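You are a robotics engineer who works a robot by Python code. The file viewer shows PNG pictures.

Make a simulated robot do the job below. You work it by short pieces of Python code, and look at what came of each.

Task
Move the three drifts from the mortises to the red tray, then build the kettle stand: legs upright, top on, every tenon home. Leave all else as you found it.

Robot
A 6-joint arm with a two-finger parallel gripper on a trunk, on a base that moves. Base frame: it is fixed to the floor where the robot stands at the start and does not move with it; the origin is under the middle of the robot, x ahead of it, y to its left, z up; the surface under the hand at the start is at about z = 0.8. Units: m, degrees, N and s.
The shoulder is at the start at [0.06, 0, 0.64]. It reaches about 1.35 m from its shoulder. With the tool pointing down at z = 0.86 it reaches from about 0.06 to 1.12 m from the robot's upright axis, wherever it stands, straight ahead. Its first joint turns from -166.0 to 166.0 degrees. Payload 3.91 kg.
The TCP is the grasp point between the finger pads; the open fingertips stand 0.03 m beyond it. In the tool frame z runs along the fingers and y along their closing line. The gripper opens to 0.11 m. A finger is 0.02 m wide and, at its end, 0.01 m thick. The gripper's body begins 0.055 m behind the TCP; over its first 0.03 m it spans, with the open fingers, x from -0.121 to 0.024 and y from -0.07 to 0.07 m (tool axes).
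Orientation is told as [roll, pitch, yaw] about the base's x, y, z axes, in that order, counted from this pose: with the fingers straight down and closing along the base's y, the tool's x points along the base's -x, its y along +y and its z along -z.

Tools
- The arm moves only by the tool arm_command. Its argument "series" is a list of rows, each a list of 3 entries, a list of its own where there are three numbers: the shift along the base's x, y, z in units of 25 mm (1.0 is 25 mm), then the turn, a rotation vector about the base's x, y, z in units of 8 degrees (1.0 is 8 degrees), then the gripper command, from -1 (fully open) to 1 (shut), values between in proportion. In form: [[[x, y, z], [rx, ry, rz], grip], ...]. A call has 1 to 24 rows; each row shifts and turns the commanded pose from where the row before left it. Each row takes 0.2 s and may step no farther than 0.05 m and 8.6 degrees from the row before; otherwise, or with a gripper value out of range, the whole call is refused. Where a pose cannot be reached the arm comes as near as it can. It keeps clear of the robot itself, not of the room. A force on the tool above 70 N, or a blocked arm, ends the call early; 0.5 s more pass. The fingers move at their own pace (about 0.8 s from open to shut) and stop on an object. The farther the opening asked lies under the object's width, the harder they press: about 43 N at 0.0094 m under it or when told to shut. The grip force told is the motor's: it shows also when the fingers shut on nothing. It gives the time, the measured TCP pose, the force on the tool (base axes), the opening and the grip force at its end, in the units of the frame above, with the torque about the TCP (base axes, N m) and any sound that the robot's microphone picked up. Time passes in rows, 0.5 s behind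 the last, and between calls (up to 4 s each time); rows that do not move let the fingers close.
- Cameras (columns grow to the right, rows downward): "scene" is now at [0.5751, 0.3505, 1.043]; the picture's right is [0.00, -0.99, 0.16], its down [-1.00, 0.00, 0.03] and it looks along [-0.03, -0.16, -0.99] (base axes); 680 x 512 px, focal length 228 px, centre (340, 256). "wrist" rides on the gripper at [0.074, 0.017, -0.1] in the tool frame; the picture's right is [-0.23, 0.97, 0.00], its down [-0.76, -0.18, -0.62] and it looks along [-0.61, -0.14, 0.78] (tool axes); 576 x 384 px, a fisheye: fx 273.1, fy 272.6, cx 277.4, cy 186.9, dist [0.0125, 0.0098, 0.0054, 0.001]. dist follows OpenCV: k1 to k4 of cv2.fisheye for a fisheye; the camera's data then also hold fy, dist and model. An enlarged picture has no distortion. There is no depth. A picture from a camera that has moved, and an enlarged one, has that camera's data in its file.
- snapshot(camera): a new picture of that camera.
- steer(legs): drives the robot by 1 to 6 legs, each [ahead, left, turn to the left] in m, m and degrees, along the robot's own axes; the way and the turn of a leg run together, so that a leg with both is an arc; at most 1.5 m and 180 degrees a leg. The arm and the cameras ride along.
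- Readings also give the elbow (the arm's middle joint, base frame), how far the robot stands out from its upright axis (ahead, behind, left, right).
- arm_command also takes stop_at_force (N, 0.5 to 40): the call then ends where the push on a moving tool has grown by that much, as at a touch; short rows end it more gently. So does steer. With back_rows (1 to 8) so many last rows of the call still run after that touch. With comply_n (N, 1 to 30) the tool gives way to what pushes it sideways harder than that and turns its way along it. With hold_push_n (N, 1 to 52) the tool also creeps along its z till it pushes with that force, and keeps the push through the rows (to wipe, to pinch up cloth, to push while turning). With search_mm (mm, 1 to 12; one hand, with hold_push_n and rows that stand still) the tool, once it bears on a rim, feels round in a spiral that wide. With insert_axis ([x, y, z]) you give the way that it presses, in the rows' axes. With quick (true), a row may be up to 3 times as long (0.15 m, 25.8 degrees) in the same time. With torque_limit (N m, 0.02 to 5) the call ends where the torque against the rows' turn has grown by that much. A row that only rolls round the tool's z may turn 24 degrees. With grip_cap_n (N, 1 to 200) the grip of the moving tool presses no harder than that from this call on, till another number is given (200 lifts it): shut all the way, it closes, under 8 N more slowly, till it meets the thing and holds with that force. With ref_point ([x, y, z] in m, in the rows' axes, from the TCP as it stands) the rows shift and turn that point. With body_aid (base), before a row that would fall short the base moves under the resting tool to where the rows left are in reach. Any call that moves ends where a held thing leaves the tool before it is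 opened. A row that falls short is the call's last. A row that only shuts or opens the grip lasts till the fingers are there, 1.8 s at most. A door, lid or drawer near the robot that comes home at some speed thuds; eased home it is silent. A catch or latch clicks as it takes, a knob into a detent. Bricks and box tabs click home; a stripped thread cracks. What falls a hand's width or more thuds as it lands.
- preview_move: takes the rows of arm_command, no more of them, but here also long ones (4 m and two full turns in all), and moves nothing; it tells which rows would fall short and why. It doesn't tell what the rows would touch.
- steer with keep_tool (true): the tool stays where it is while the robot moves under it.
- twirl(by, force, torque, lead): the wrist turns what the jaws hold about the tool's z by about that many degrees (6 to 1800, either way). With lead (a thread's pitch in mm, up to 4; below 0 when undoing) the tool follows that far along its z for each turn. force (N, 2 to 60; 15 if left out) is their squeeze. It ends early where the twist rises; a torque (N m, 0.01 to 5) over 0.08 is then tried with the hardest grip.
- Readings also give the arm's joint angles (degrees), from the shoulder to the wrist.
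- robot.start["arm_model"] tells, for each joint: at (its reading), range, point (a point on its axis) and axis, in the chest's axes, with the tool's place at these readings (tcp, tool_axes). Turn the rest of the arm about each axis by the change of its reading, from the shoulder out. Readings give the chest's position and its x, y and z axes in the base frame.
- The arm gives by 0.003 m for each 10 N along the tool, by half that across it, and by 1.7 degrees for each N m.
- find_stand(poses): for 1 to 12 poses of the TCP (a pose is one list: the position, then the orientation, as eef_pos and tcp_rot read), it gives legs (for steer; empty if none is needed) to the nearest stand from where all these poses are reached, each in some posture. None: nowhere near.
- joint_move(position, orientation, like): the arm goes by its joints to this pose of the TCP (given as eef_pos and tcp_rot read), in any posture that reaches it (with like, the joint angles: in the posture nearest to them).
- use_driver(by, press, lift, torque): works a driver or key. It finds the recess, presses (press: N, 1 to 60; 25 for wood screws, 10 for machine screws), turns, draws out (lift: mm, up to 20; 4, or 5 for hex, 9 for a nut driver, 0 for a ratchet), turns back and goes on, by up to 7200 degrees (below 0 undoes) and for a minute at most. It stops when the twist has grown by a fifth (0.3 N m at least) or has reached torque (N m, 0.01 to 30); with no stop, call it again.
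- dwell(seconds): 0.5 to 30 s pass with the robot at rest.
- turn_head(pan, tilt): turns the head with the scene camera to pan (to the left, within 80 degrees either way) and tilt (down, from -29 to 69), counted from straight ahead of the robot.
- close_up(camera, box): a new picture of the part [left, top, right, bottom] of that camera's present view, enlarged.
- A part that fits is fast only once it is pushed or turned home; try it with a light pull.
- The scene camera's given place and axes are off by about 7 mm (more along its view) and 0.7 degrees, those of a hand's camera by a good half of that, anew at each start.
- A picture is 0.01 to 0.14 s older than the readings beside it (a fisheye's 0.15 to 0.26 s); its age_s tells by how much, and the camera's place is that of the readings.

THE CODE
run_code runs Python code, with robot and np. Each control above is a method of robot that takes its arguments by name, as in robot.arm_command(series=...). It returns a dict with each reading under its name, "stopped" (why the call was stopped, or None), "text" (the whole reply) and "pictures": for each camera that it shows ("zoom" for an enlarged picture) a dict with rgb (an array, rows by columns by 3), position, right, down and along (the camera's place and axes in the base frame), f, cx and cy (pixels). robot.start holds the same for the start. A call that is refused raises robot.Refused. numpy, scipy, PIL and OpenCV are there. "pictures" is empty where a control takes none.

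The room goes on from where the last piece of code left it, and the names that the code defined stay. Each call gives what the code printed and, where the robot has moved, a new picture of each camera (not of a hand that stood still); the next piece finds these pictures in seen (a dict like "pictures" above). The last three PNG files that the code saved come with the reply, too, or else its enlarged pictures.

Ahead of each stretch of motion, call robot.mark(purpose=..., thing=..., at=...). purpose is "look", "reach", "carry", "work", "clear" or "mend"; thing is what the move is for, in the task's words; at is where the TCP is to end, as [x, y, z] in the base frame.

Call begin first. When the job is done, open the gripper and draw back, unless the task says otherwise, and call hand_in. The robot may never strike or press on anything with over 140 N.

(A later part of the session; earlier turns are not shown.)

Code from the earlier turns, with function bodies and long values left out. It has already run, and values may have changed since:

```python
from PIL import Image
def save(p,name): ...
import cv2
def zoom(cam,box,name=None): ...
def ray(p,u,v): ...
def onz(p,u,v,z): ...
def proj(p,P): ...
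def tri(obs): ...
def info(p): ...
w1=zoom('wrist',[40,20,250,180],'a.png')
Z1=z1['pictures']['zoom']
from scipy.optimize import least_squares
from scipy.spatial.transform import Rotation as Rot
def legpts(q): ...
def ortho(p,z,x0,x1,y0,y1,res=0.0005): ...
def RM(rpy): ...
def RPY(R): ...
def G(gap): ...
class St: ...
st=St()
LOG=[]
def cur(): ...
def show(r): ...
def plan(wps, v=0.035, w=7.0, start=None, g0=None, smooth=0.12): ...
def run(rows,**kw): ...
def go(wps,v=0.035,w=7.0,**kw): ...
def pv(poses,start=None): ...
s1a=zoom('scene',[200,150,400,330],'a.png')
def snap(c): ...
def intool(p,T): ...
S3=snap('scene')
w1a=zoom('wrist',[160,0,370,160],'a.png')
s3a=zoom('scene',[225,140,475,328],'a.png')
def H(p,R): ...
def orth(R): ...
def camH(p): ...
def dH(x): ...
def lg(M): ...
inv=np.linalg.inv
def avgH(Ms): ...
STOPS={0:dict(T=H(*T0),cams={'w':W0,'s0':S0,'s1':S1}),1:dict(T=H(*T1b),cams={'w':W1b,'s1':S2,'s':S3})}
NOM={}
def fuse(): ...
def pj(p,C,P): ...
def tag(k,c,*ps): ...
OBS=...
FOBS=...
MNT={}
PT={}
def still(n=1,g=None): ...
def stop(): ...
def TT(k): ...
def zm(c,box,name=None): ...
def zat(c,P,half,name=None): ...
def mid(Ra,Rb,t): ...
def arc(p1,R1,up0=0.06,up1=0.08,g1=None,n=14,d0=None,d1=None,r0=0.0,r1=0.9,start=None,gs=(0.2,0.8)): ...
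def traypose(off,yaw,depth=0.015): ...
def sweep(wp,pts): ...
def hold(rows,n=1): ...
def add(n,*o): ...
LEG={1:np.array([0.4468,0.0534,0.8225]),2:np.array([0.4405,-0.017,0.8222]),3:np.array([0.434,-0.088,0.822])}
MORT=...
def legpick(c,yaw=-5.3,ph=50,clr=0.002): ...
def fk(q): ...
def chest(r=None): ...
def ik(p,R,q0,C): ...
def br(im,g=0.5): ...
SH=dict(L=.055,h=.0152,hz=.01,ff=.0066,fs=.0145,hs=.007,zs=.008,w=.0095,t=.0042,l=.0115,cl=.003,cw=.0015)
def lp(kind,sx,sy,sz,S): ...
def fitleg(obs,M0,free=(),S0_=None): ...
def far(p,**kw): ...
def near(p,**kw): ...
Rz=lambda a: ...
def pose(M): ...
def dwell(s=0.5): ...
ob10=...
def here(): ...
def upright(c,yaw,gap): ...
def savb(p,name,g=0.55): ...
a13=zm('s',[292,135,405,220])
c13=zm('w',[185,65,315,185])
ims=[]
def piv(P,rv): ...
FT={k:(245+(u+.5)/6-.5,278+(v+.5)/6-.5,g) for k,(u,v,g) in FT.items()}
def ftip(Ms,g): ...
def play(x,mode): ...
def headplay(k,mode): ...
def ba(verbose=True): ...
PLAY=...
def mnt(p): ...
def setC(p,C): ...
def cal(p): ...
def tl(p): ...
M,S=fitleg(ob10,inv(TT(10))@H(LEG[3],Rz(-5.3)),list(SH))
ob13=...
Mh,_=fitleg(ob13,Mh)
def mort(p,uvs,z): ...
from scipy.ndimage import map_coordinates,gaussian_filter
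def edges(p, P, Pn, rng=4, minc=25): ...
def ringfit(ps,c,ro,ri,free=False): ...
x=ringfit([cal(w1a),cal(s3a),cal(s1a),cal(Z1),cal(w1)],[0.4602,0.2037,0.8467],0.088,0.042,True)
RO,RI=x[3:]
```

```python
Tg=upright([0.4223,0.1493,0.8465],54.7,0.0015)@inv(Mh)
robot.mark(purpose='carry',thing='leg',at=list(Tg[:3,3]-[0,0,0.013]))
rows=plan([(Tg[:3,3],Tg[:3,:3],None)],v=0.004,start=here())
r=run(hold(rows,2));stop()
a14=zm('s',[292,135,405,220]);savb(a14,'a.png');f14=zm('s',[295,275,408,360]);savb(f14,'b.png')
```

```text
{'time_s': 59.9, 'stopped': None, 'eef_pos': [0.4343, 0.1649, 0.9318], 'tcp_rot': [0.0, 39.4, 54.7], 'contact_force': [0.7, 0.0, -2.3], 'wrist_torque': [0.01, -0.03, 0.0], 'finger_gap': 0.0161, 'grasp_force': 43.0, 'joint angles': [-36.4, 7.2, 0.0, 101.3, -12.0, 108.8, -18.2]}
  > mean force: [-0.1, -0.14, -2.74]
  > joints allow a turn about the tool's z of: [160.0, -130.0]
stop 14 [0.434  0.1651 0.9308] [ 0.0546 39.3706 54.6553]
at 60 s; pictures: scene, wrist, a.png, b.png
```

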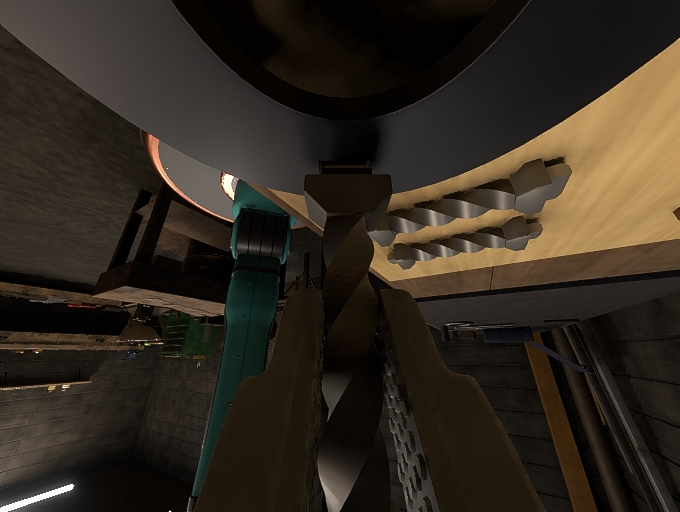

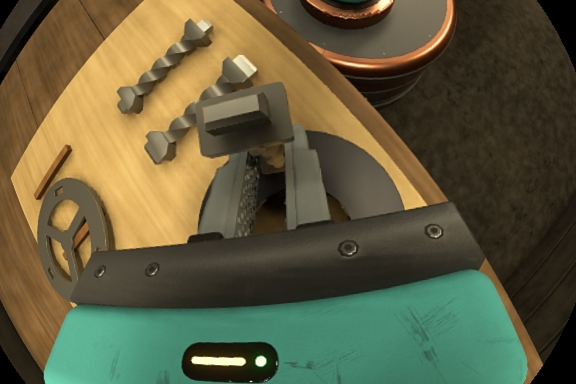

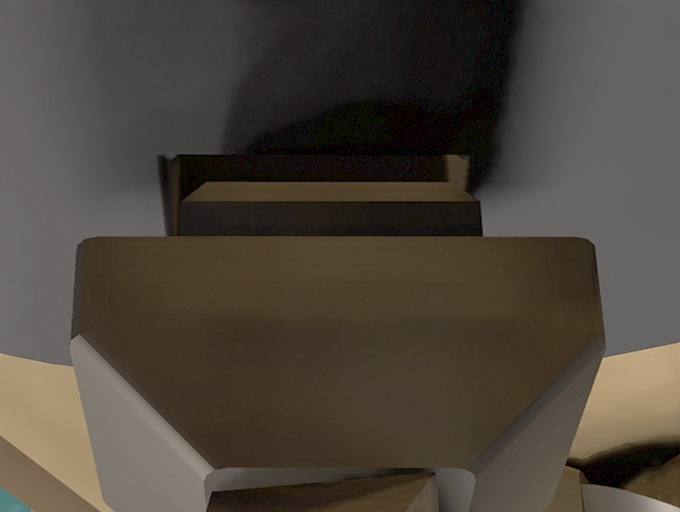

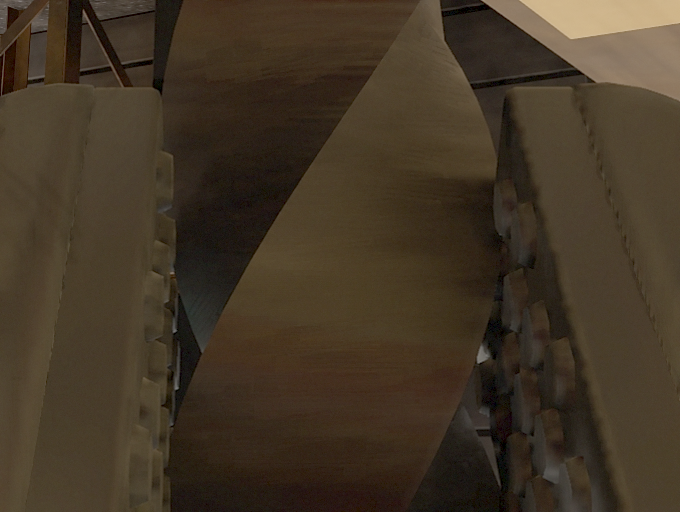

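```python
PLAY[14]=PLAY[13]
print('tip',TT(14)@Mh@[SH['L']+SH['l'],0,0,1]);ringfit([cal(p) for p in STOPS[14]['cams'].values()],x[:3],RO,RI)
robot.mark(purpose='work',thing='leg',at=list(cur()[0]-[0,0,0.014]))
r=run([[[0,0,-0.08],[0,0,0],1.0]]*10,stop_at_force=15);stop()
a15=zm('s',[292,135,405,220]);savb(a15,'a.png')
print('tip',TT(st.k)@Mh@[SH['L']+SH['l'],0,0,1])
```

```text
tip [0.4232 0.1502 0.8485 1.    ]
ring [0.4599 0.2033 0.8473 0.0851 0.0419] [120, 0, 80, 0] 0.2667070071719614
{'time_s': 62.6, 'stopped': "stopped in row 10: the force on the tool changed by as much as was asked; the commanded pose now lies on the row's line, as far along as the tool got", 'eef_pos': [0.4331, 0.1635, 0.9184], 'tcp_rot': [0.0, 39.8, 54.5], 'contact_force': [-2.1, -0.2, -1.3], 'wrist_torque': [-0.07, 0.12, 0.03], 'finger_gap': 0.0161, 'grasp_force': 42.8, 'joint angles': [-36.4, 7.7, 0.0, 102.3, -12.0, 107.9, -17.8]}
  > joints allow a turn about the tool's z of: [160.0, -130.0]
  > stopped in row 10: the force on the tool changed by as much as was asked; the commanded pose now lies on the row's line, as far along as the tool got
stop 15 [0.4332 0.1645 0.9179] [-0.0055 39.8008 54.4976]
tip [0.422  0.1491 0.8358 1.    ]
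at 63 s; pictures: scene, wrist, a.png
```

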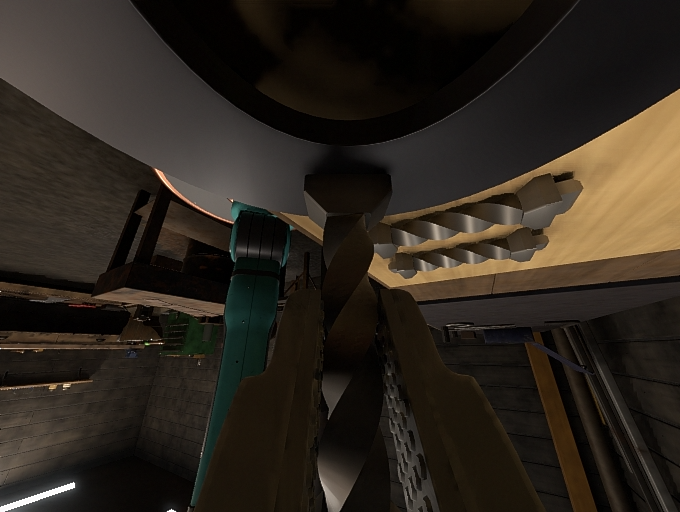

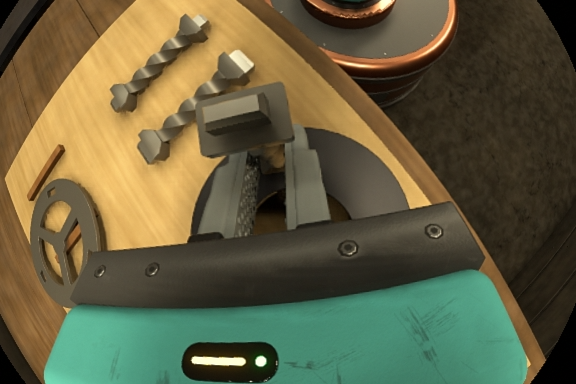

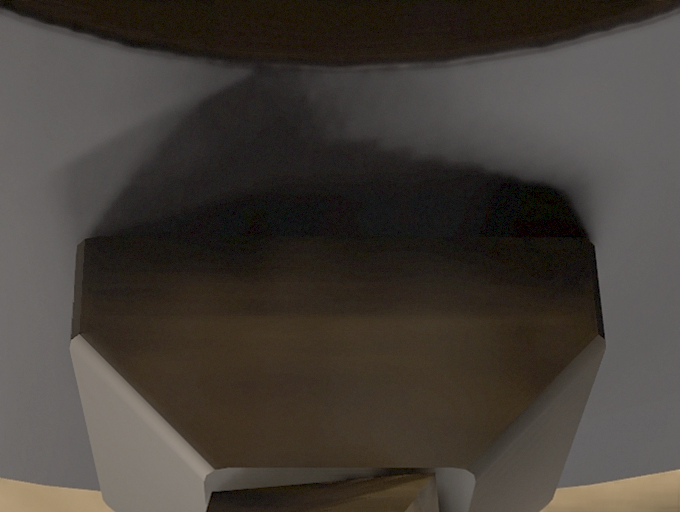

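```python
r=run([[[0,0,-0.08],[0,0,0],1.0]]*4+still(3))
print('tip',H(*cur())@Mh@[SH['L']+SH['l'],0,0,1]);stop();a=zm('s',[292,135,405,220]);savb(a,'a.png')
r=run([[[0,0,0.1],[0,0,0],1.0]]*4+still(3))
print('tip',H(*cur())@Mh@[SH['L']+SH['l'],0,0,1]);stop();b=zm('s',[292,135,405,220]);savb(b,'b.png')
```

```text
{'time_s': 64.0, 'stopped': None, 'eef_pos': [0.4337, 0.1657, 0.9177], 'tcp_rot': [-0.1, 40.2, 54.4], 'contact_force': [-2.4, -2.1, 22.0], 'wrist_torque': [-0.33, 0.26, 0.03], 'finger_gap': 0.0161, 'grasp_force': 42.6, 'joint angles': [-36.5, 8.0, 0.0, 102.1, -12.2, 108.2, -17.7]}
  > mean force: [-2.52, -2.32, 21.79]
  > joints allow a turn about the tool's z of: [170.0, -130.0]
tip [0.4223 0.1498 0.8357 1.    ]
stop 16 [0.4343 0.1654 0.9179] [-0.1403 40.217  54.3944]
{'time_s': 65.5, 'stopped': None, 'eef_pos': [0.4339, 0.1644, 0.9188], 'tcp_rot': [0.4, 39.4, 54.7], 'contact_force': [-1.3, 0.2, -2.8], 'wrist_torque': [0.09, 0.06, -0.02], 'finger_gap': 0.0161, 'grasp_force': 43.2, 'joint angles': [-36.3, 7.5, 0.0, 102.3, -11.8, 107.8, -18.0]}
  > mean force: [-2.01, -0.29, -3.5]
  > joints allow a turn about the tool's z of: [160.0, -130.0]
tip [0.4227 0.1498 0.8365 1.    ]
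stop 17 [0.4343 0.1641 0.9187] [ 0.3942 39.4561 54.7293]
at 66 s; pictures: scene, wrist, a.png, b.png
```

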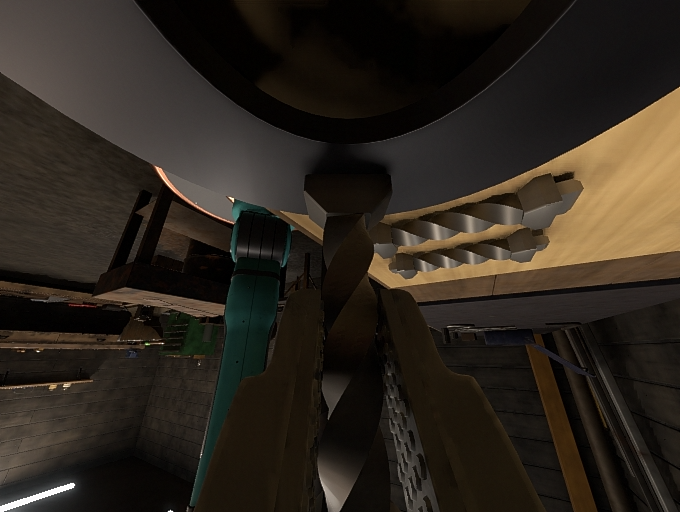

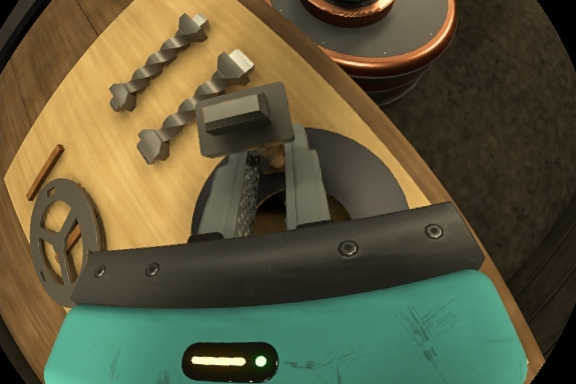

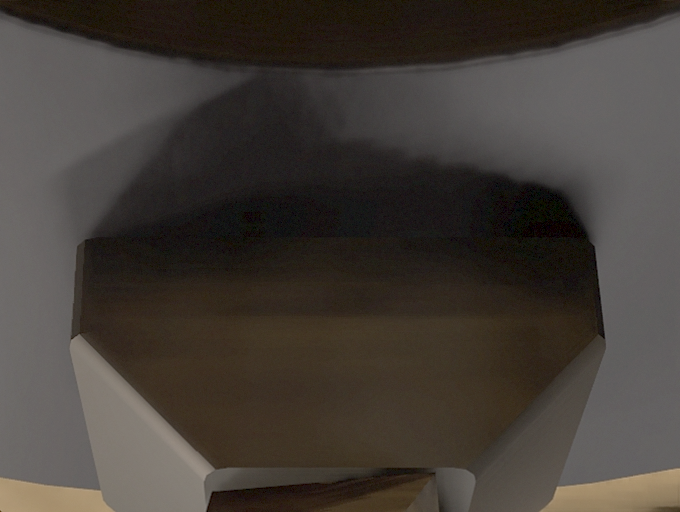

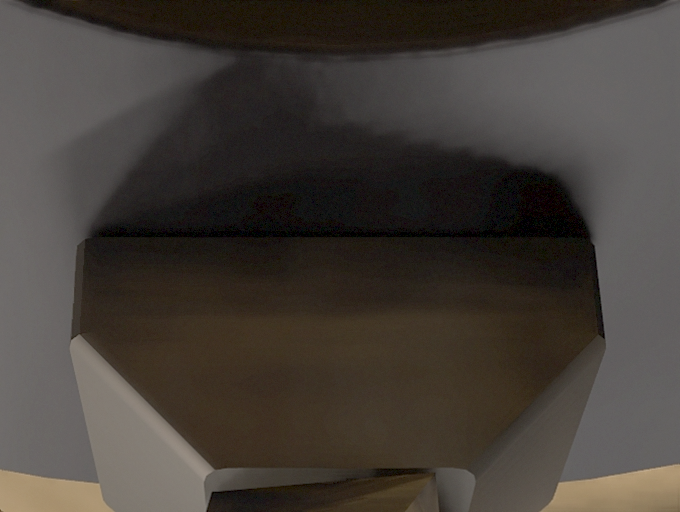

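```python
seenp=set()
for r in [robot.start]+LOG:
    x0,y0,h=r['robot x, y, heading'];p=np.array(r['eef_pos']);R=RM(r['tcp_rot']);key=tuple(np.round(np.array(r['tcp_rot'])/5))
    if key in seenp: continue
    seenp.add(key)
    for nm,d,s in(('ahead',Rz(h)[:,0],r['stands out'][0]),('left',Rz(h)[:,1],r['stands out'][2])):
        dt=R.T@d;print(r['tcp_rot'],r['head pan, tilt'],nm,dt.round(2),round(s-(p-[x0,y0,0])@d,4),'| rail',round(max(dt@np.array([a,b,c]) for a in(-.024,.024) for b in(-.07,.07) for c in(-.055,-.085)),4),'headcam',round(dt@[-.061,0,-.033],4),'pivot',round(dt@[-.088,0,-.126],4),'wcam',round(dt@[.074,.017,-.1],4),'wrist',round(-.205*dt[2],4))
r=LOG[2];x0,y0,h=r['robot x, y, heading'];p=np.array(r['eef_pos']);R=RM(r['tcp_rot'])
for d,s in((Rz(h)[:,0],r['stands out'][0]),(Rz(h)[:,1],r['stands out'][2])): print(R.T@d,s-(p-[x0,y0,0])@d)
```

```text
[0.0, 0.0, 0.0] [-9.4, 1.4] ahead [-1.    0.01  0.  ] 0.1193 | rail 0.0244 headcam 0.061 pivot 0.088 wcam -0.0739 wrist -0.0
[0.0, 0.0, 0.0] [-9.4, 1.4] left [0.01 1.   0.  ] 0.0732 | rail 0.0701 headcam -0.0003 pivot -0.0005 wcam 0.0174 wrist -0.0
[0.0, 39.9, 114.7] [-35.0, 20.0] ahead [ 0.32 -0.91  0.26] 0.0397 | rail 0.0568 headcam -0.0281 pivot -0.0613 wcam -0.0185 wrist -0.0543
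[0.0, 39.9, 114.7] [-35.0, 20.0] left [-0.7  -0.41 -0.58] 0.1915 | rail 0.0953 headcam 0.0619 pivot 0.1351 wcam -0.0003 wrist 0.1198
[0.0, -36.8, 141.4] [0.0, 27.9] ahead [ 0.62 -0.63 -0.47] 0.1588 | rail 0.0985 headcam -0.0226 pivot 0.0039 wcam 0.0821 wrist 0.0956
[0.0, -36.8, 141.4] [0.0, 27.9] left [-0.5  -0.78  0.38] 0.0601 | rail 0.0459 headcam 0.0183 pivot -0.0031 wcam -0.0881 wrist -0.0771
[0.1, 39.6, 141.6] [0.0, 27.9] ahead [ 0.6  -0.63  0.5 ] 0.0331 | rail 0.031 headcam -0.0531 pivot -0.1155 wcam -0.0158 wrist -0.1018
[0.1, 39.6, 141.6] [0.0, 27.9] left [-0.48 -0.78 -0.4 ] 0.1572 | rail 0.1001 headcam 0.0426 pivot 0.0928 wcam -0.0089 wrist 0.082
[-0.1, 40.4, 99.9] [0.0, 27.9] ahead [ 0.13 -0.99  0.11] 0.0484 | rail 0.066 headcam -0.0114 pivot -0.025 wcam -0.0183 wrist -0.0225
[-0.1, 40.4, 99.9] [0.0, 27.9] left [-0.75 -0.17 -0.64] 0.2079 | rail 0.0841 headcam 0.0669 pivot 0.1466 wcam 0.0055 wrist 0.1309
[-0.7, -50.1, -4.8] [0.0, 27.9] ahead [-0.64  0.1   0.76] 0.0298 | rail -0.0198 headcam 0.0138 pivot -0.0399 wcam -0.1219 wrist -0.1564
[-0.7, -50.1, -4.8] [0.0, 27.9] left [ 0.06  1.   -0.08] 0.2765 | rail 0.0779 headcam -0.0008 pivot 0.0051 wcam 0.0292 wrist 0.0165
[0.2, 39.9, 54.6] [0.0, 27.9] ahead [-0.44 -0.81 -0.37] 0.1481 | rail 0.0994 headcam 0.0394 pivot 0.0861 wcam -0.0093 wrist 0.0766
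[0.2, 39.9, 54.6] [0.0, 27.9] left [-0.63  0.58 -0.52] 0.1769 | rail 0.0999 headcam 0.0554 pivot 0.1208 wcam 0.0157 wrist 0.1069
[ 0.3211 -0.9094  0.2644] 0.04029954597631802
[-0.6918 -0.4159 -0.5903] 0.19466718906666386
at 66 s; pictures: none, as the robot has not moved
```

```python
def boxpts(x,y,z,d=0.008):
    g=np.meshgrid(*[np.linspace(a,b,int(np.ceil((b-a)/d))+1) for a,b in(x,y,z)]);return np.c_[[a.ravel() for a in g]].T
BODY=np.vstack([boxpts((-.03,.026),(-.057,.057),(-.2,-.055)),boxpts((-.121,-.045),(-.05,.05),(-.17,-.05)),boxpts((.045,.11),(-.015,.05),(-.14,-.085))])
def handpts(g):
    gap=(1-g)*0.055;f=np.vstack([boxpts((-.01,.01),(gap/2,gap/2+.011),(0.008,.03),0.004),boxpts((-.01,.01),(gap/2,gap/2+.018),(-.055,.008),0.004)]);return np.vstack([f,f*[1,-1,1]])
def dbox(P,M,h): q=np.abs((P-M[:3,3])@M[:3,:3])-h;return (np.linalg.norm(np.maximum(q,0),axis=1)+np.minimum(q.max(1),0)).min()
OBST={'ring':(H([0.46,0.204,0.83],np.eye(3)),np.array([.086,.086,.017]))}
def addleg(m):
    c,y=MORT[m];M=upright(c,y,-SH['l'])
    OBST[m+'shaft']=(M,np.array([.0665,.0106,.0106]));OBST[m+'top']=(M@H([-.0475,0,0],np.eye(3)),np.array([.0075,.016,.01]))
def check(rows,start=None,held=None):
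    p,R=start or cur();out={}
    for i,(d,w,g) in enumerate(rows):
        for j in range(3):
            p=p+np.array(d)*0.025/3;R=Rot.from_rotvec(np.array(w)*8/3,degrees=True).as_matrix()@R
            for nm,P in(('fing',handpts(g)),('body',BODY))+((('held',held),) if held is not None else ()):
                W=p+P@R.T
                for o,(M,h) in OBST.items():
                    dd=dbox(W,M,h)
                    if dd<out.get((nm,o),(9,0))[0]: out[(nm,o)]=(round(float(dd),4),i)
    print({k:v for k,v in out.items() if v[0]<0.04});return min(v[0] for v in out.values())
addleg('B')
r=run([[[0,0,-0.12],[0,0,0],1.0]]+still(2))
robot.mark(purpose='clear',thing='leg',at=list(cur()[0]-0.05*cur()[1][:,2]))
r=run(still(1,G(0.044)))
p1,R1=legpick(LEG[1],-5.1)
wp=arc(p1+[0,0,0.05],R1,d0=-0.17*cur()[1][:,2],d1=[0.02,-0.05,0.2],r0=0.15,r1=0.88,n=20)
rows=plan(wp,v=0.03,w=7.5);print(len(rows),robot.preview_move(series=rows[:24])['text']);check(rows)
```

```text
{'time_s': 66.2, 'stopped': None, 'eef_pos': [0.4346, 0.1645, 0.918], 'tcp_rot': [0.2, 39.8, 54.5], 'contact_force': [-1.5, -0.2, 2.1], 'wrist_torque': [-0.12, 0.09, -0.03], 'finger_gap': 0.0161, 'grasp_force': 42.6, 'joint angles': [-36.3, 7.6, 0.0, 102.3, -11.9, 107.8, -17.9]}
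  > mean force: [-1.45, 0.62, 0.89]
  > joints allow a turn about the tool's z of: [170.0, -130.0]
{'time_s': 67.2, 'stopped': None, 'eef_pos': [0.4358, 0.1643, 0.9175], 'tcp_rot': [0.3, 39.9, 54.7], 'contact_force': [-0.2, -0.2, -0.5], 'wrist_torque': [-0.03, -0.01, 0.03], 'finger_gap': 0.044, 'grasp_force': 0.0, 'joint angles': [-36.3, 7.7, 0.0, 102.2, -11.9, 108.0, -17.9]}
  > mean force: [-0.61, 0.18, -0.64]
  > joints allow a turn about the tool's z of: [160.0, -130.0]
20 every row is in reach
{('fing', 'ring'): (0.0364, 19), ('fing', 'Bshaft'): (0.0068, 1), ('fing', 'Btop'): (0.007, 1), ('body', 'ring'): (0.0349, 0), ('body', 'Bshaft'): (0.024, 19), ('body', 'Btop'): (0.0244, 19)}
at 67 s; pictures: scene, wrist
```

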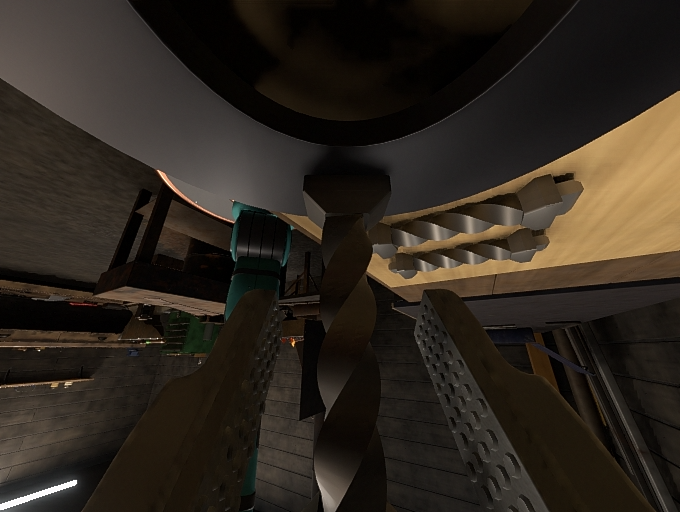

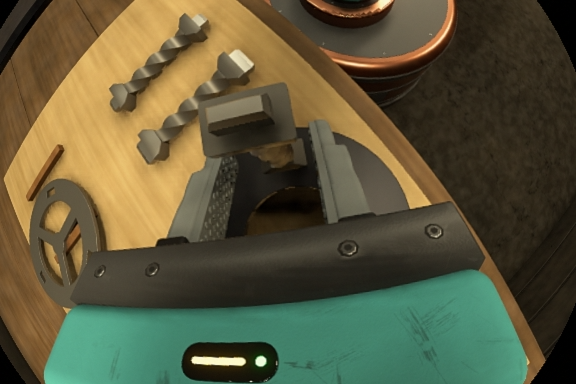

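```python
def leave(pn,Rn,back=0.045,d0=0.1,d1=(0.02,-0.05,0.2),r0=0.05,r1=0.88,extra=(0,0,0)):
    p,R=cur();pb=p-back*R[:,2]
    return [(pb,R,None)]+arc(pn,Rn,d0=-d0*R[:,2]+np.array(extra),d1=d1,r0=r0,r1=r1,n=20,start=(pb,R))
rows=plan(leave(p1+[0,0,0.045],R1),v=0.03,w=7.5);t=robot.preview_move(series=rows[:24])['text'];print(len(rows),t);m=check(rows)
assert m>0.009 and 'every row' in t
robot.mark(purpose='reach',thing='leg',at=list(p1))
r=run(rows);dwell();stop()
```

```text
20 every row is in reach
{('fing', 'ring'): (0.0341, 19), ('fing', 'Bshaft'): (0.0088, 0), ('fing', 'Btop'): (0.0129, 1), ('body', 'ring'): (0.0347, 0), ('body', 'Bshaft'): (0.024, 19), ('body', 'Btop'): (0.0244, 19)}
Traceback (most recent call last):
  File "code49", line 6, in <module>
    assert m>0.009 and 'every row' in t
           ^^^^^^^^^^^^^^^^^^^^^^^^^^^^
AssertionError
at 67 s; pictures: scene, wrist
```

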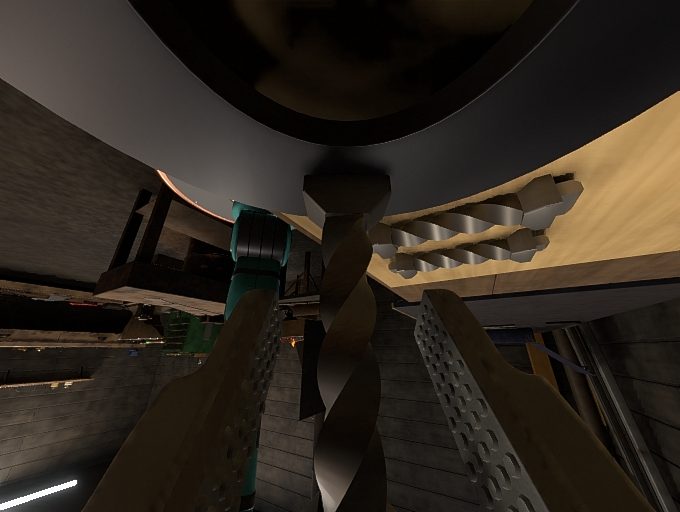

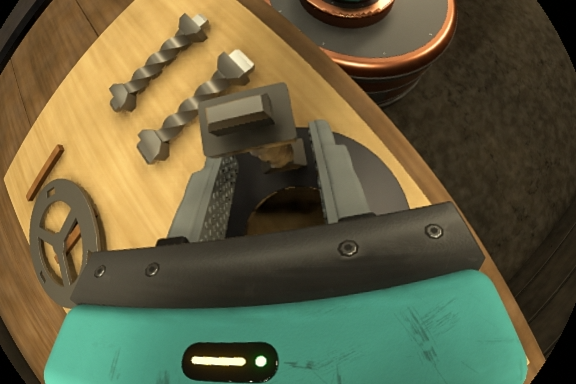

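```python
robot.mark(purpose='reach',thing='leg',at=list(p1))
r=run(rows);dwell();k=stop()
ML=H(LEG[1],Rz(-5.1))
a18=zat('s',(ML@[.055,0,.01,1])[:3],57,'a.png');b18=zm('s',[265,260,440,345],'b.png');c18=zm('w',[190,0,320,120]);savb(c18,'c.png',0.7)
```

```text
{'time_s': 72.6, 'stopped': None, 'eef_pos': [0.4295, 0.0553, 0.8859], 'tcp_rot': [-0.2, -50.4, -5.2], 'contact_force': [0.3, 0.5, -0.2], 'wrist_torque': [-0.03, 0.0, -0.04], 'finger_gap': 0.044, 'grasp_force': 0.0, 'joint angles': [-33.1, -20.7, 0.0, 136.1, -56.9, 35.1, 78.1]}
  > joints allow a turn about the tool's z of: [90.0, -250.0]
{'time_s': 73.1, 'stopped': None, 'eef_pos': [0.4295, 0.0554, 0.886], 'tcp_rot': [-0.2, -50.4, -5.2], 'contact_force': [0.4, 0.9, 0.4], 'wrist_torque': [0.01, 0.01, 0.0], 'finger_gap': 0.044, 'grasp_force': 0.1, 'joint angles': [-33.1, -20.7, 0.0, 136.1, -56.9, 35.1, 78.1]}
  > mean force: [0.16, -0.15, -0.22]
stop 18 [0.4296 0.0558 0.8861] [ -0.2463 -50.491   -5.1647]
at 73 s; pictures: scene, wrist, a.png, b.png, c.png
```

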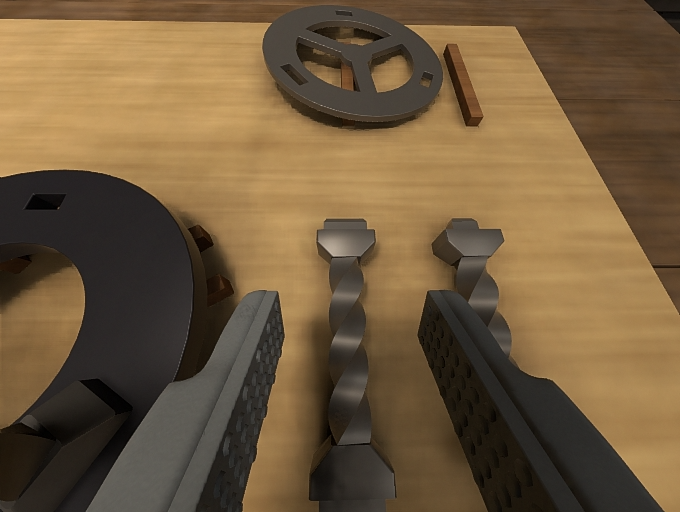

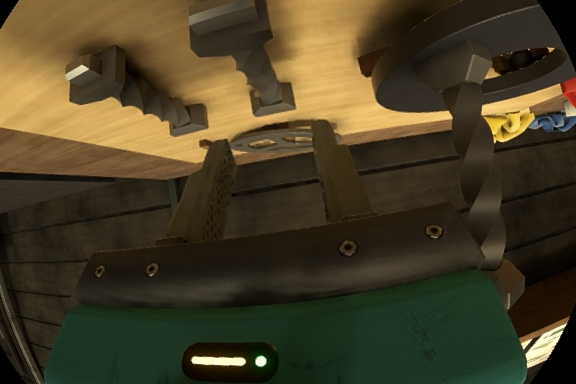

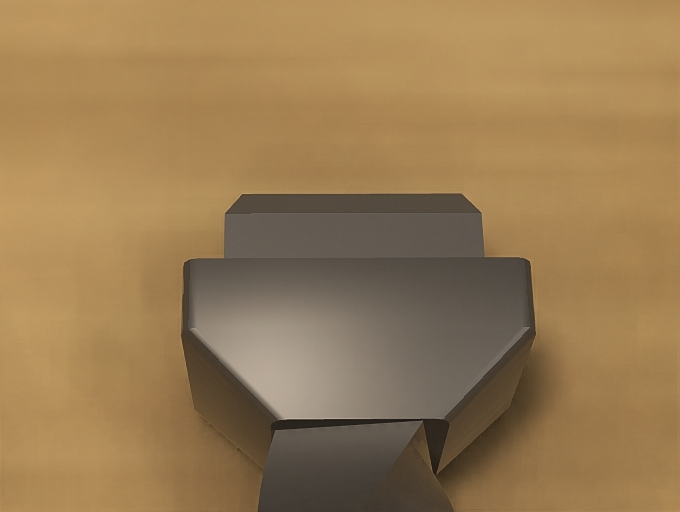

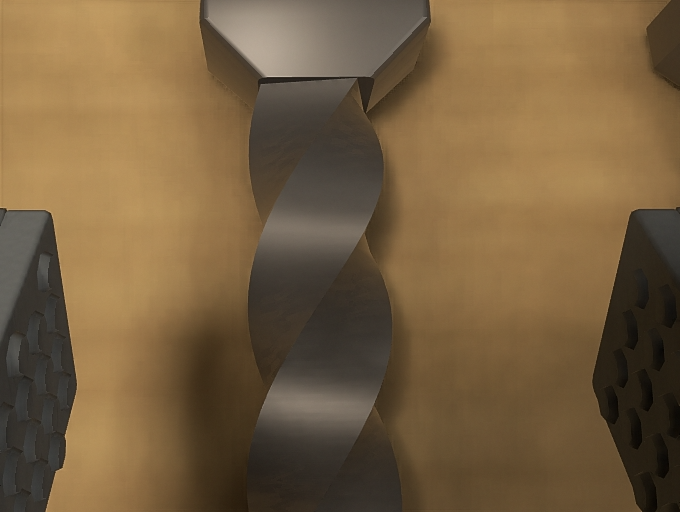

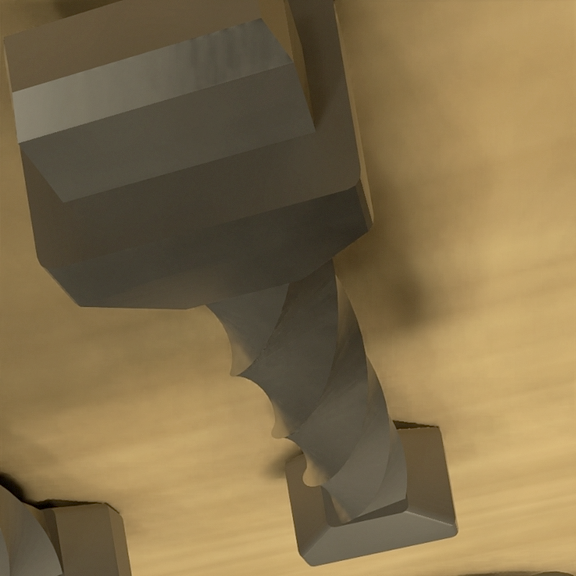

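```python
def setplay(p,l,r_):
    u=[((a-p['cx'])/p['f']*227.9+340,(b-p['cy'])/p['f']*227.9+256) for a,b in(l,r_)];k=p['k'];g=STOPS[k]['gap']
    o=least_squares(lambda x:ftip(play(x,'slide')@MNT['s'],g)-np.mean(u,0),[0,0],x_scale=0.001);PLAY[k]=play(o.x,'slide');print('play',PLAY[k][:3,3])
setplay(b18,(51,210),(632,210))
t18=zm('s',[255,0,455,135]);mA18=zm('s',[0,160,113,245])
ob=far(a18,ol=(191,258.5),or1=(525,257.5),il=(190,328),ir=(529,327),cl=(224,213),cr=(481,212),tl=(242,194),tr=(461,193),sl=(279,420),sr=(443,419))+near(c18,or1=(46,269),ir=(80,306),ol=(354,188),il=(368,230),br=(65,203),bl=(315,129),cr=(18,143),cl=(293,61),tl=(261,18),tr=(12,93))+far(c18,or1=(311,566),ol=(455,535),sr=(332,524),sl=(405,508))
M,S1_=fitleg(ob,inv(TT(18))@ML,['w'],dict(SH,w=0.0125));print(S1_['w'],pose(TT(18)@M))
c,e=pose(TT(18)@M);p1,R1=legpick(c,e[2],clr=0.0015);print(p1)
rows=plan([(p1,R1,G(0.036))],v=0.014,start=here());check(rows)
r=run(hold(rows,2));stop()
g19=zat('w',[0.4227,0.1503,0.85],48);savb(g19,'a.png',0.6)
```

```text
play [-0.0007  0.0018  0.    ]
res [0.2 1.6 1.2 0.3 1.1 0.6 0.9 0.8 1.5 3.  1.6 0.5 4.6 0.5 2.3 1.9 0.5 1.1 0.2 0.7 0.2 0.4 1.4 1.6]
0.012544120859176909 (array([0.4472, 0.0538, 0.8245]), array([-0.0514, -0.0321, -4.9667]))
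[0.432  0.0551 0.8428]
{('fing', 'ring'): (0.0255, 2), ('fing', 'Bshaft'): (0.0398, 0), ('body', 'ring'): (0.0113, 4), ('body', 'Bshaft'): (0.0247, 3), ('body', 'Btop'): (0.0256, 0)}
{'time_s': 74.6, 'stopped': None, 'eef_pos': [0.4326, 0.0544, 0.8442], 'tcp_rot': [-0.3, -49.9, -4.8], 'contact_force': [0.2, -0.5, -0.3], 'wrist_torque': [-0.01, 0.0, -0.02], 'finger_gap': 0.0375, 'grasp_force': 0.0, 'joint angles': [-32.4, -18.5, 0.0, 139.2, -62.6, 31.6, 84.7]}
  > mean force: [-0.4, -0.2, 0.32]
  > joints allow a turn about the tool's z of: [80.0, -250.0]
stop 19 [0.4323 0.0545 0.8438] [ -0.2443 -49.8851  -4.7862]
at 75 s; pictures: scene, wrist, a.png
```

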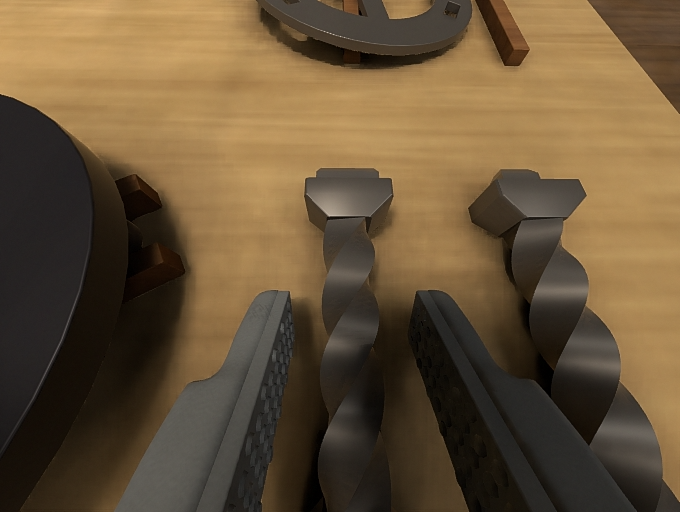

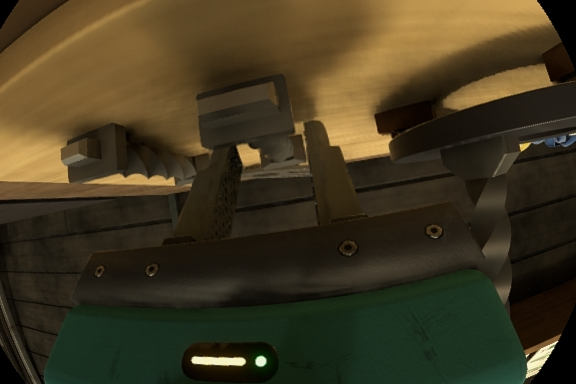

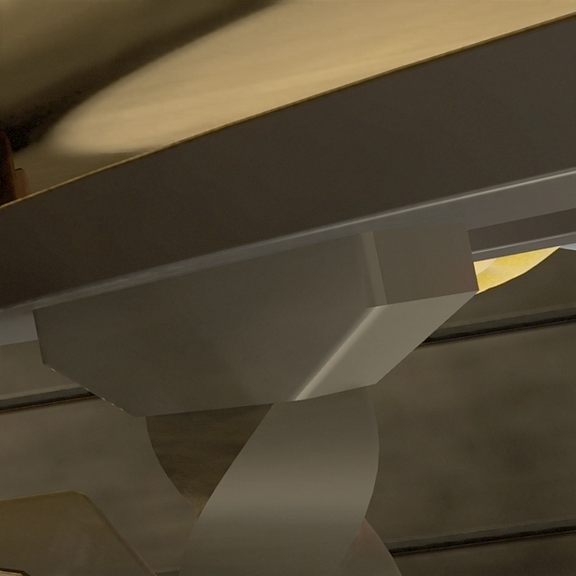

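```python
r=run([[[0,0.0006/0.025,-0.001/0.025],[0,0,0],G(0.03)]]+still(4,1.0));stop()
MORT['C']=(np.array([0.4328,0.2627,0.8473]),114.5);MORT['A']=(np.array([0.5247,0.1982,0.8472]),-5.5)
Th=upright(*MORT['C'],0.010)@inv(Mh);print(Th[:3,3],RPY(Th[:3,:3]))
held=(Mh@np.c_[boxpts((-.0665,.0665),(-.016,.016),(-.01,.01),0.005),np.ones(len(boxpts((-.0665,.0665),(-.016,.016),(-.01,.01),0.005)))].T)[:3].T
p,R=here();pu=p+[0,0,0.03]
wp=[(pu,R,None)]+arc(Th[:3,3],Th[:3,:3],d0=[0.12,-0.03,0.2],d1=[0.12,0.0,0.1],r0=0.05,r1=0.95,n=20,start=(pu,R))
rows=plan(wp,v=0.03,w=7.5,start=here());t=robot.preview_move(series=rows[:24])['text'];print(len(rows),t);check(rows,here(),held)
```

```text
{'time_s': 75.9, 'stopped': None, 'eef_pos': [0.4325, 0.0545, 0.8437], 'tcp_rot': [0.0, -49.9, -4.9], 'contact_force': [0.3, -1.1, 2.4], 'wrist_torque': [0.08, -0.05, 0.02], 'finger_gap': 0.0165, 'grasp_force': 43.5, 'joint angles': [-32.4, -18.5, 0.0, 139.3, -62.6, 31.5, 84.8]}
  > mean force: [0.44, -0.53, 2.49]
  > joints allow a turn about the tool's z of: [80.0, -250.0]
stop 20 [0.4322 0.0546 0.8432] [ -0.0281 -49.862   -4.9009]
[0.4253 0.2795 0.9396] [ -0.0189  39.4086 114.3289]
23 every row is in reach
{('body', 'ring'): (0.0168, 0), ('body', 'Bshaft'): (0.0178, 4), ('body', 'Btop'): (0.019, 3), ('held', 'ring'): (0.0103, 22)}
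at 76 s; pictures: scene, wrist
```

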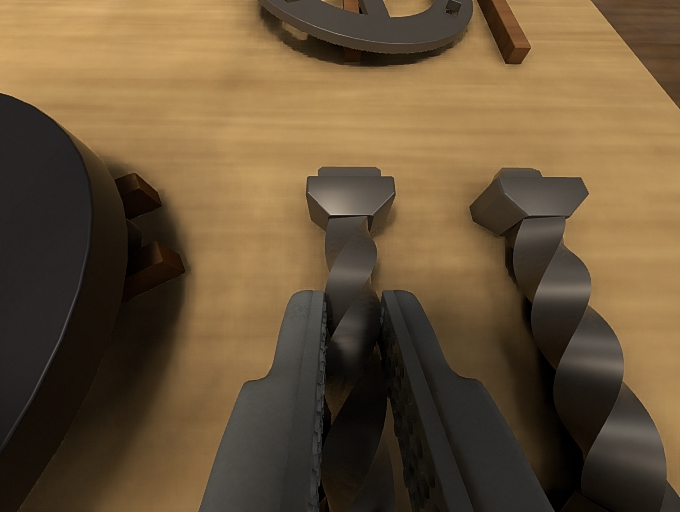

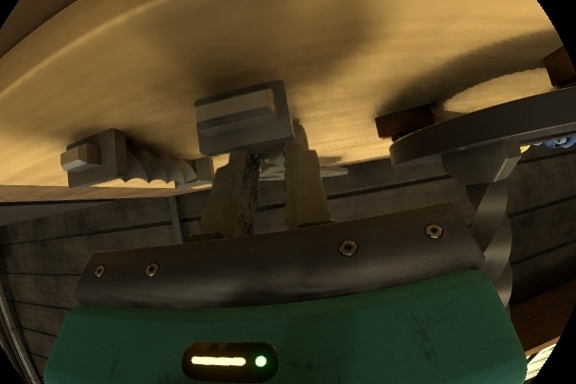

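```python
wp=[(pu,R,None)]+arc(Th[:3,3],Th[:3,:3],d0=[0.09,-0.06,0.2],d1=[0.11,0.0,0.1],r0=0.08,r1=0.95,n=20,start=(pu,R))
rows=plan(wp,v=0.03,w=7.5,start=here());t=robot.preview_move(series=rows[:24])['text'];print(len(rows),t);m=check(rows,here(),held)
assert m>0.009 and 'every row' in t and len(rows)<=24
robot.mark(purpose='carry',thing='leg',at=list(Th[:3,3]-[0,0,0.021]))
r=run(rows);dwell();stop()
a21=zm('s',[292,135,405,220]);savb(a21,'a.png');c21=zm('w',[185,65,315,185]);savb(c21,'c.png',0.7);f21=zm('s',[295,275,408,360]);savb(f21,'b.png')
```

```text
24 every row is in reach
{('body', 'ring'): (0.0167, 0), ('body', 'Bshaft'): (0.0246, 0), ('body', 'Btop'): (0.0243, 1), ('held', 'ring'): (0.0103, 23)}
{'time_s': 81.9, 'stopped': None, 'eef_pos': [0.4261, 0.2793, 0.9386], 'tcp_rot': [0.1, 39.0, 114.1], 'contact_force': [0.1, 0.0, -3.2], 'wrist_torque': [0.04, 0.04, -0.01], 'finger_gap': 0.0165, 'grasp_force': 42.4, 'joint angles': [-52.8, 6.2, 0.0, 101.6, -33.6, 92.7, -56.6]}
  > joints allow a turn about the tool's z of: [220.0, -110.0]
{'time_s': 82.4, 'stopped': None, 'eef_pos': [0.4242, 0.2782, 0.9389], 'tcp_rot': [0.1, 39.0, 114.0], 'contact_force': [-0.1, 0.2, -2.9], 'wrist_torque': [0.03, 0.01, -0.02], 'finger_gap': 0.0165, 'grasp_force': 42.5, 'joint angles': [-52.8, 6.2, 0.0, 101.6, -33.6, 92.8, -56.6]}
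  > mean force: [-0.14, 0.38, -2.84]
stop 21 [0.4248 0.2788 0.9391] [  0.0089  38.9458 114.0628]
at 82 s; pictures: scene, wrist, a.png, c.png, b.png
```

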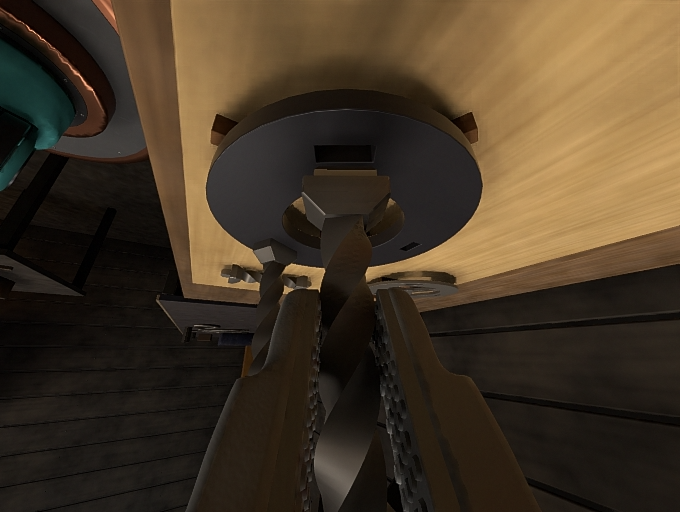

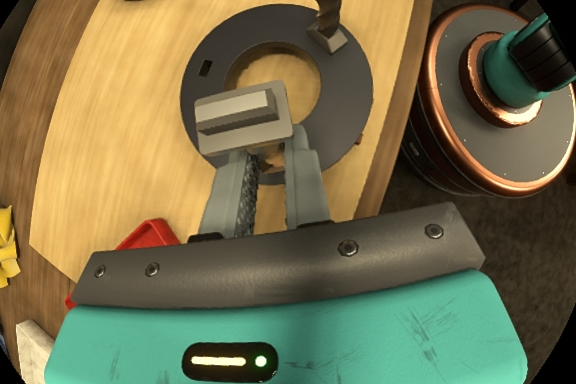

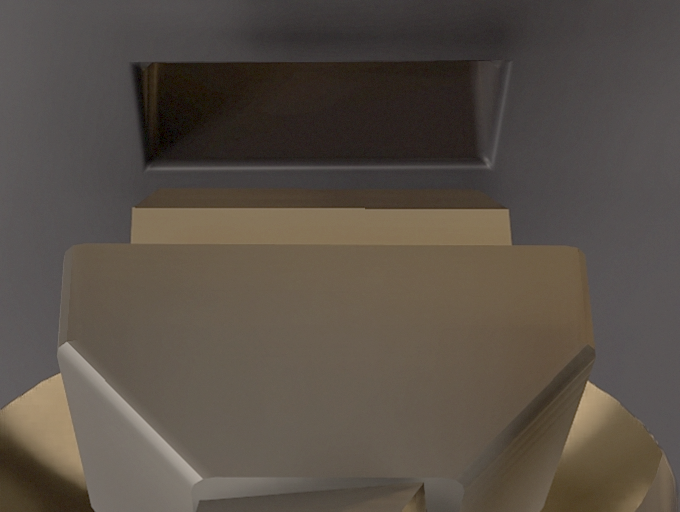

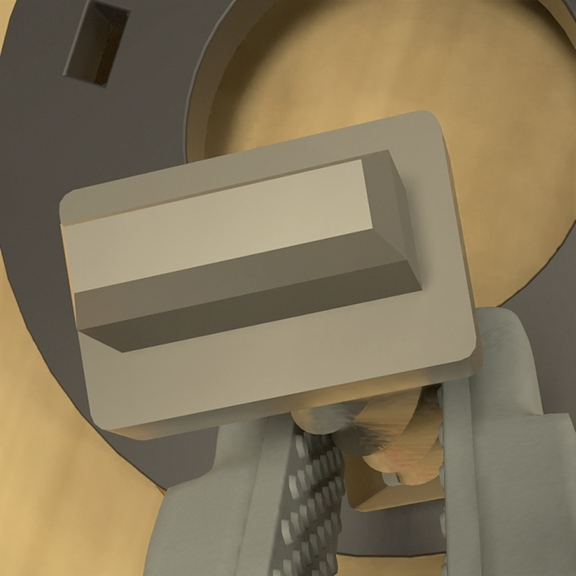

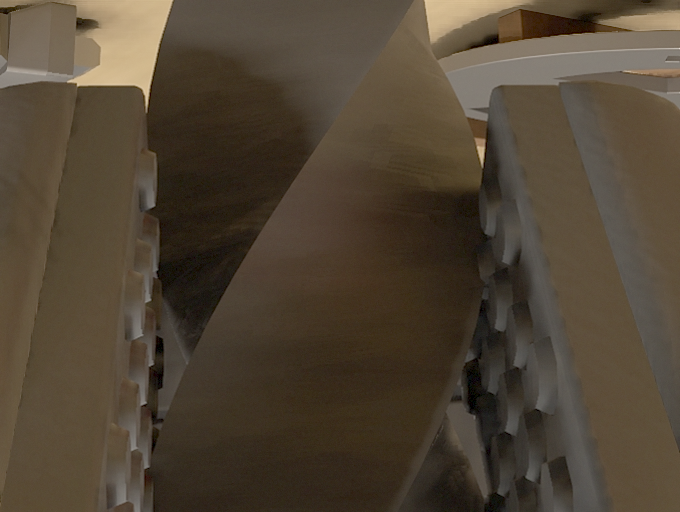

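```python
setplay(f21,(140,86),(494,85))
ob=far(a21,ol=(75,244),or1=(576,246),cl=(133,207),cr=(509,209),tl=(158,187),tr=(481,189),sl=(207,477),sr=(453,478))+near(c21,tl=(373,228),tr=(75,293),tl_=(361,159),tr_=(64,226),cl_=(389,150),bl=(422,290),br=(123,352),cr=(78,330),cl=(407,260))
Mh1,_=fitleg(ob,Mh,(),S1_);Wl=TT(21)@Mh1;print('axis',Wl[:3,0],'yaw',np.degrees(np.arctan2(Wl[1,2],Wl[0,2])),'tip',Wl@[SH['L']+SH['l'],0,0,1])
for z in(0.8465,0.8475): mort(a21,[(130,61),(513,60),(492,170),(144,171)],z)
ringfit([cal(p) for p in STOPS[21]['cams'].values()],x[:3],RO,RI)
mort(c21,[(63,75),(84,-3),(131,11),(110,88)],0.8473)
```

```text
play [-0.0001  0.0001  0.    ]
res [1.2 1.5 1.  0.3 3.3 2.5 0.9 1.9 1.9 1.4 6.1 5.9 7.8 1.2 1.1 0.9 1.3]
axis [-0.0047  0.0154 -0.9999] yaw 113.9472201164178 tip [0.432  0.263  0.8571 1.    ]
z 0.8465 centre [0.4327 0.262  0.8465] size 0.02711429891881763 0.010183474784354635 yaw 114.63372279426116
z 0.8475 centre [0.4322 0.2629 0.8475] size 0.026782310664901894 0.010058788026914393 yaw 114.6337227942611
ring [0.4601 0.2025 0.8449 0.0861 0.0419] [260, 59, 198, 22] 0.3169486313912972
z 0.8473 centre [0.5239 0.198  0.8473] size 0.016402194355936994 0.010856140796406238 yaw -2.144284178822062
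at 82 s; pictures: none, as the robot has not moved
```

```python
def tip(M): return (H(*cur())@M@[SH['L']+SH['l'],0,0,1])[:3]
Tg=upright([0.4325,0.2623,0.8467],114.6,0.0015)@inv(Mh1)
robot.mark(purpose='work',thing='leg',at=list(Tg[:3,3]-[0,0,0.013]))
rows=plan([(Tg[:3,3],Tg[:3,:3],None)],v=0.004,start=here())
r=run(rows+[[[0,0,-0.1],[0,0,0],1.0]]*10,stop_at_force=20);print(tip(Mh1));stop()
a=zm('s',[292,135,405,220]);savb(a,'a.png')
```

```text
{'time_s': 85.7, 'stopped': "stopped in row 14: the force on the tool changed by as much as was asked; the commanded pose now lies on the row's line, as far along as the tool got", 'eef_pos': [0.4253, 0.2802, 0.918], 'tcp_rot': [0.1, 40.6, 114.9], 'contact_force': [-0.8, -3.0, 0.1], 'wrist_torque': [-0.18, 0.01, 0.02], 'finger_gap': 0.0165, 'grasp_force': 42.8, 'joint angles': [-53.3, 7.0, 0.0, 103.4, -34.8, 91.4, -55.5]}
  > joints allow a turn about the tool's z of: [220.0, -110.0]
  > stopped in row 14: the force on the tool changed by as much as was asked; the commanded pose now lies on the row's line, as far along as the tool got
[0.4336 0.2623 0.8366]
stop 22 [0.4253 0.2808 0.9174] [  0.1375  40.5247 114.9293]
at 86 s; pictures: scene, wrist, a.png
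```

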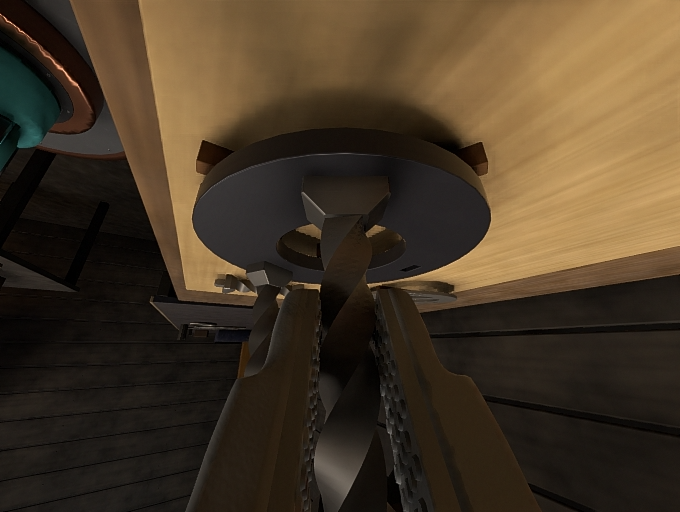

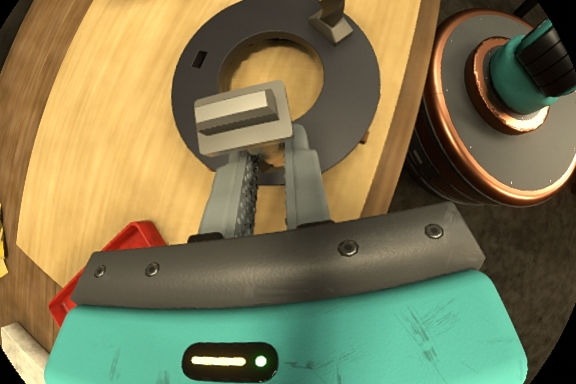

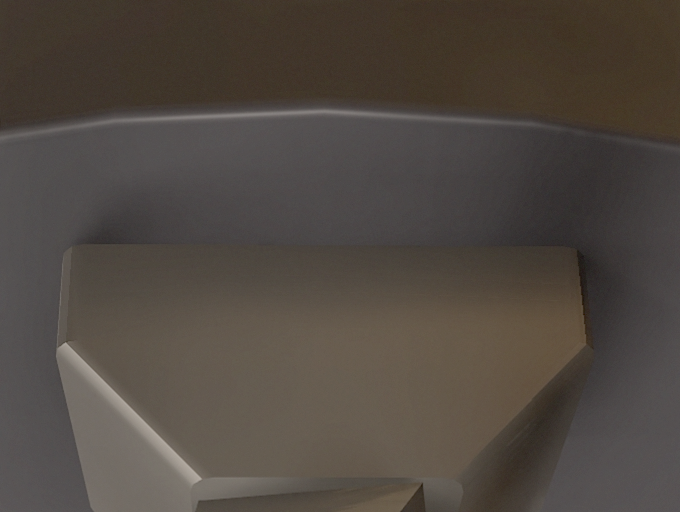

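```python
addleg('C')
robot.mark(purpose='clear',thing='leg',at=list(cur()[0]-0.05*cur()[1][:,2]))
r=run(still(1,G(0.044)))
p2,R2=legpick(LEG[2]+[0.0003,0,0.0005],-5.1)
rows=plan(leave(p2+[0,0,0.045],R2,d0=0.07,d1=(0.04,0.0,0.22),extra=(0.04,-0.03,0.06),r0=0.03,r1=0.95),v=0.042,w=8.0);t=robot.preview_move(series=rows[:24])['text'];print(len(rows),t);m=check(rows)
```

```text
{'time_s': 87.3, 'stopped': None, 'eef_pos': [0.425, 0.2803, 0.9183], 'tcp_rot': [0.4, 40.7, 115.1], 'contact_force': [0.3, 0.5, 0.4], 'wrist_torque': [0.01, -0.01, 0.0], 'finger_gap': 0.0444, 'grasp_force': 0.0, 'joint angles': [-53.3, 7.0, 0.0, 103.3, -34.9, 91.6, -55.6]}
  > mean force: [-0.14, -0.36, -0.38]
  > joints allow a turn about the tool's z of: [220.0, -110.0]
21 every row is in reach
{('fing', 'Bshaft'): (0.0317, 12), ('fing', 'Cshaft'): (0.0088, 3), ('fing', 'Ctop'): (0.0068, 1), ('body', 'Cshaft'): (0.0321, 0), ('body', 'Ctop'): (0.0387, 0)}
at 87 s; pictures: scene, wrist
```

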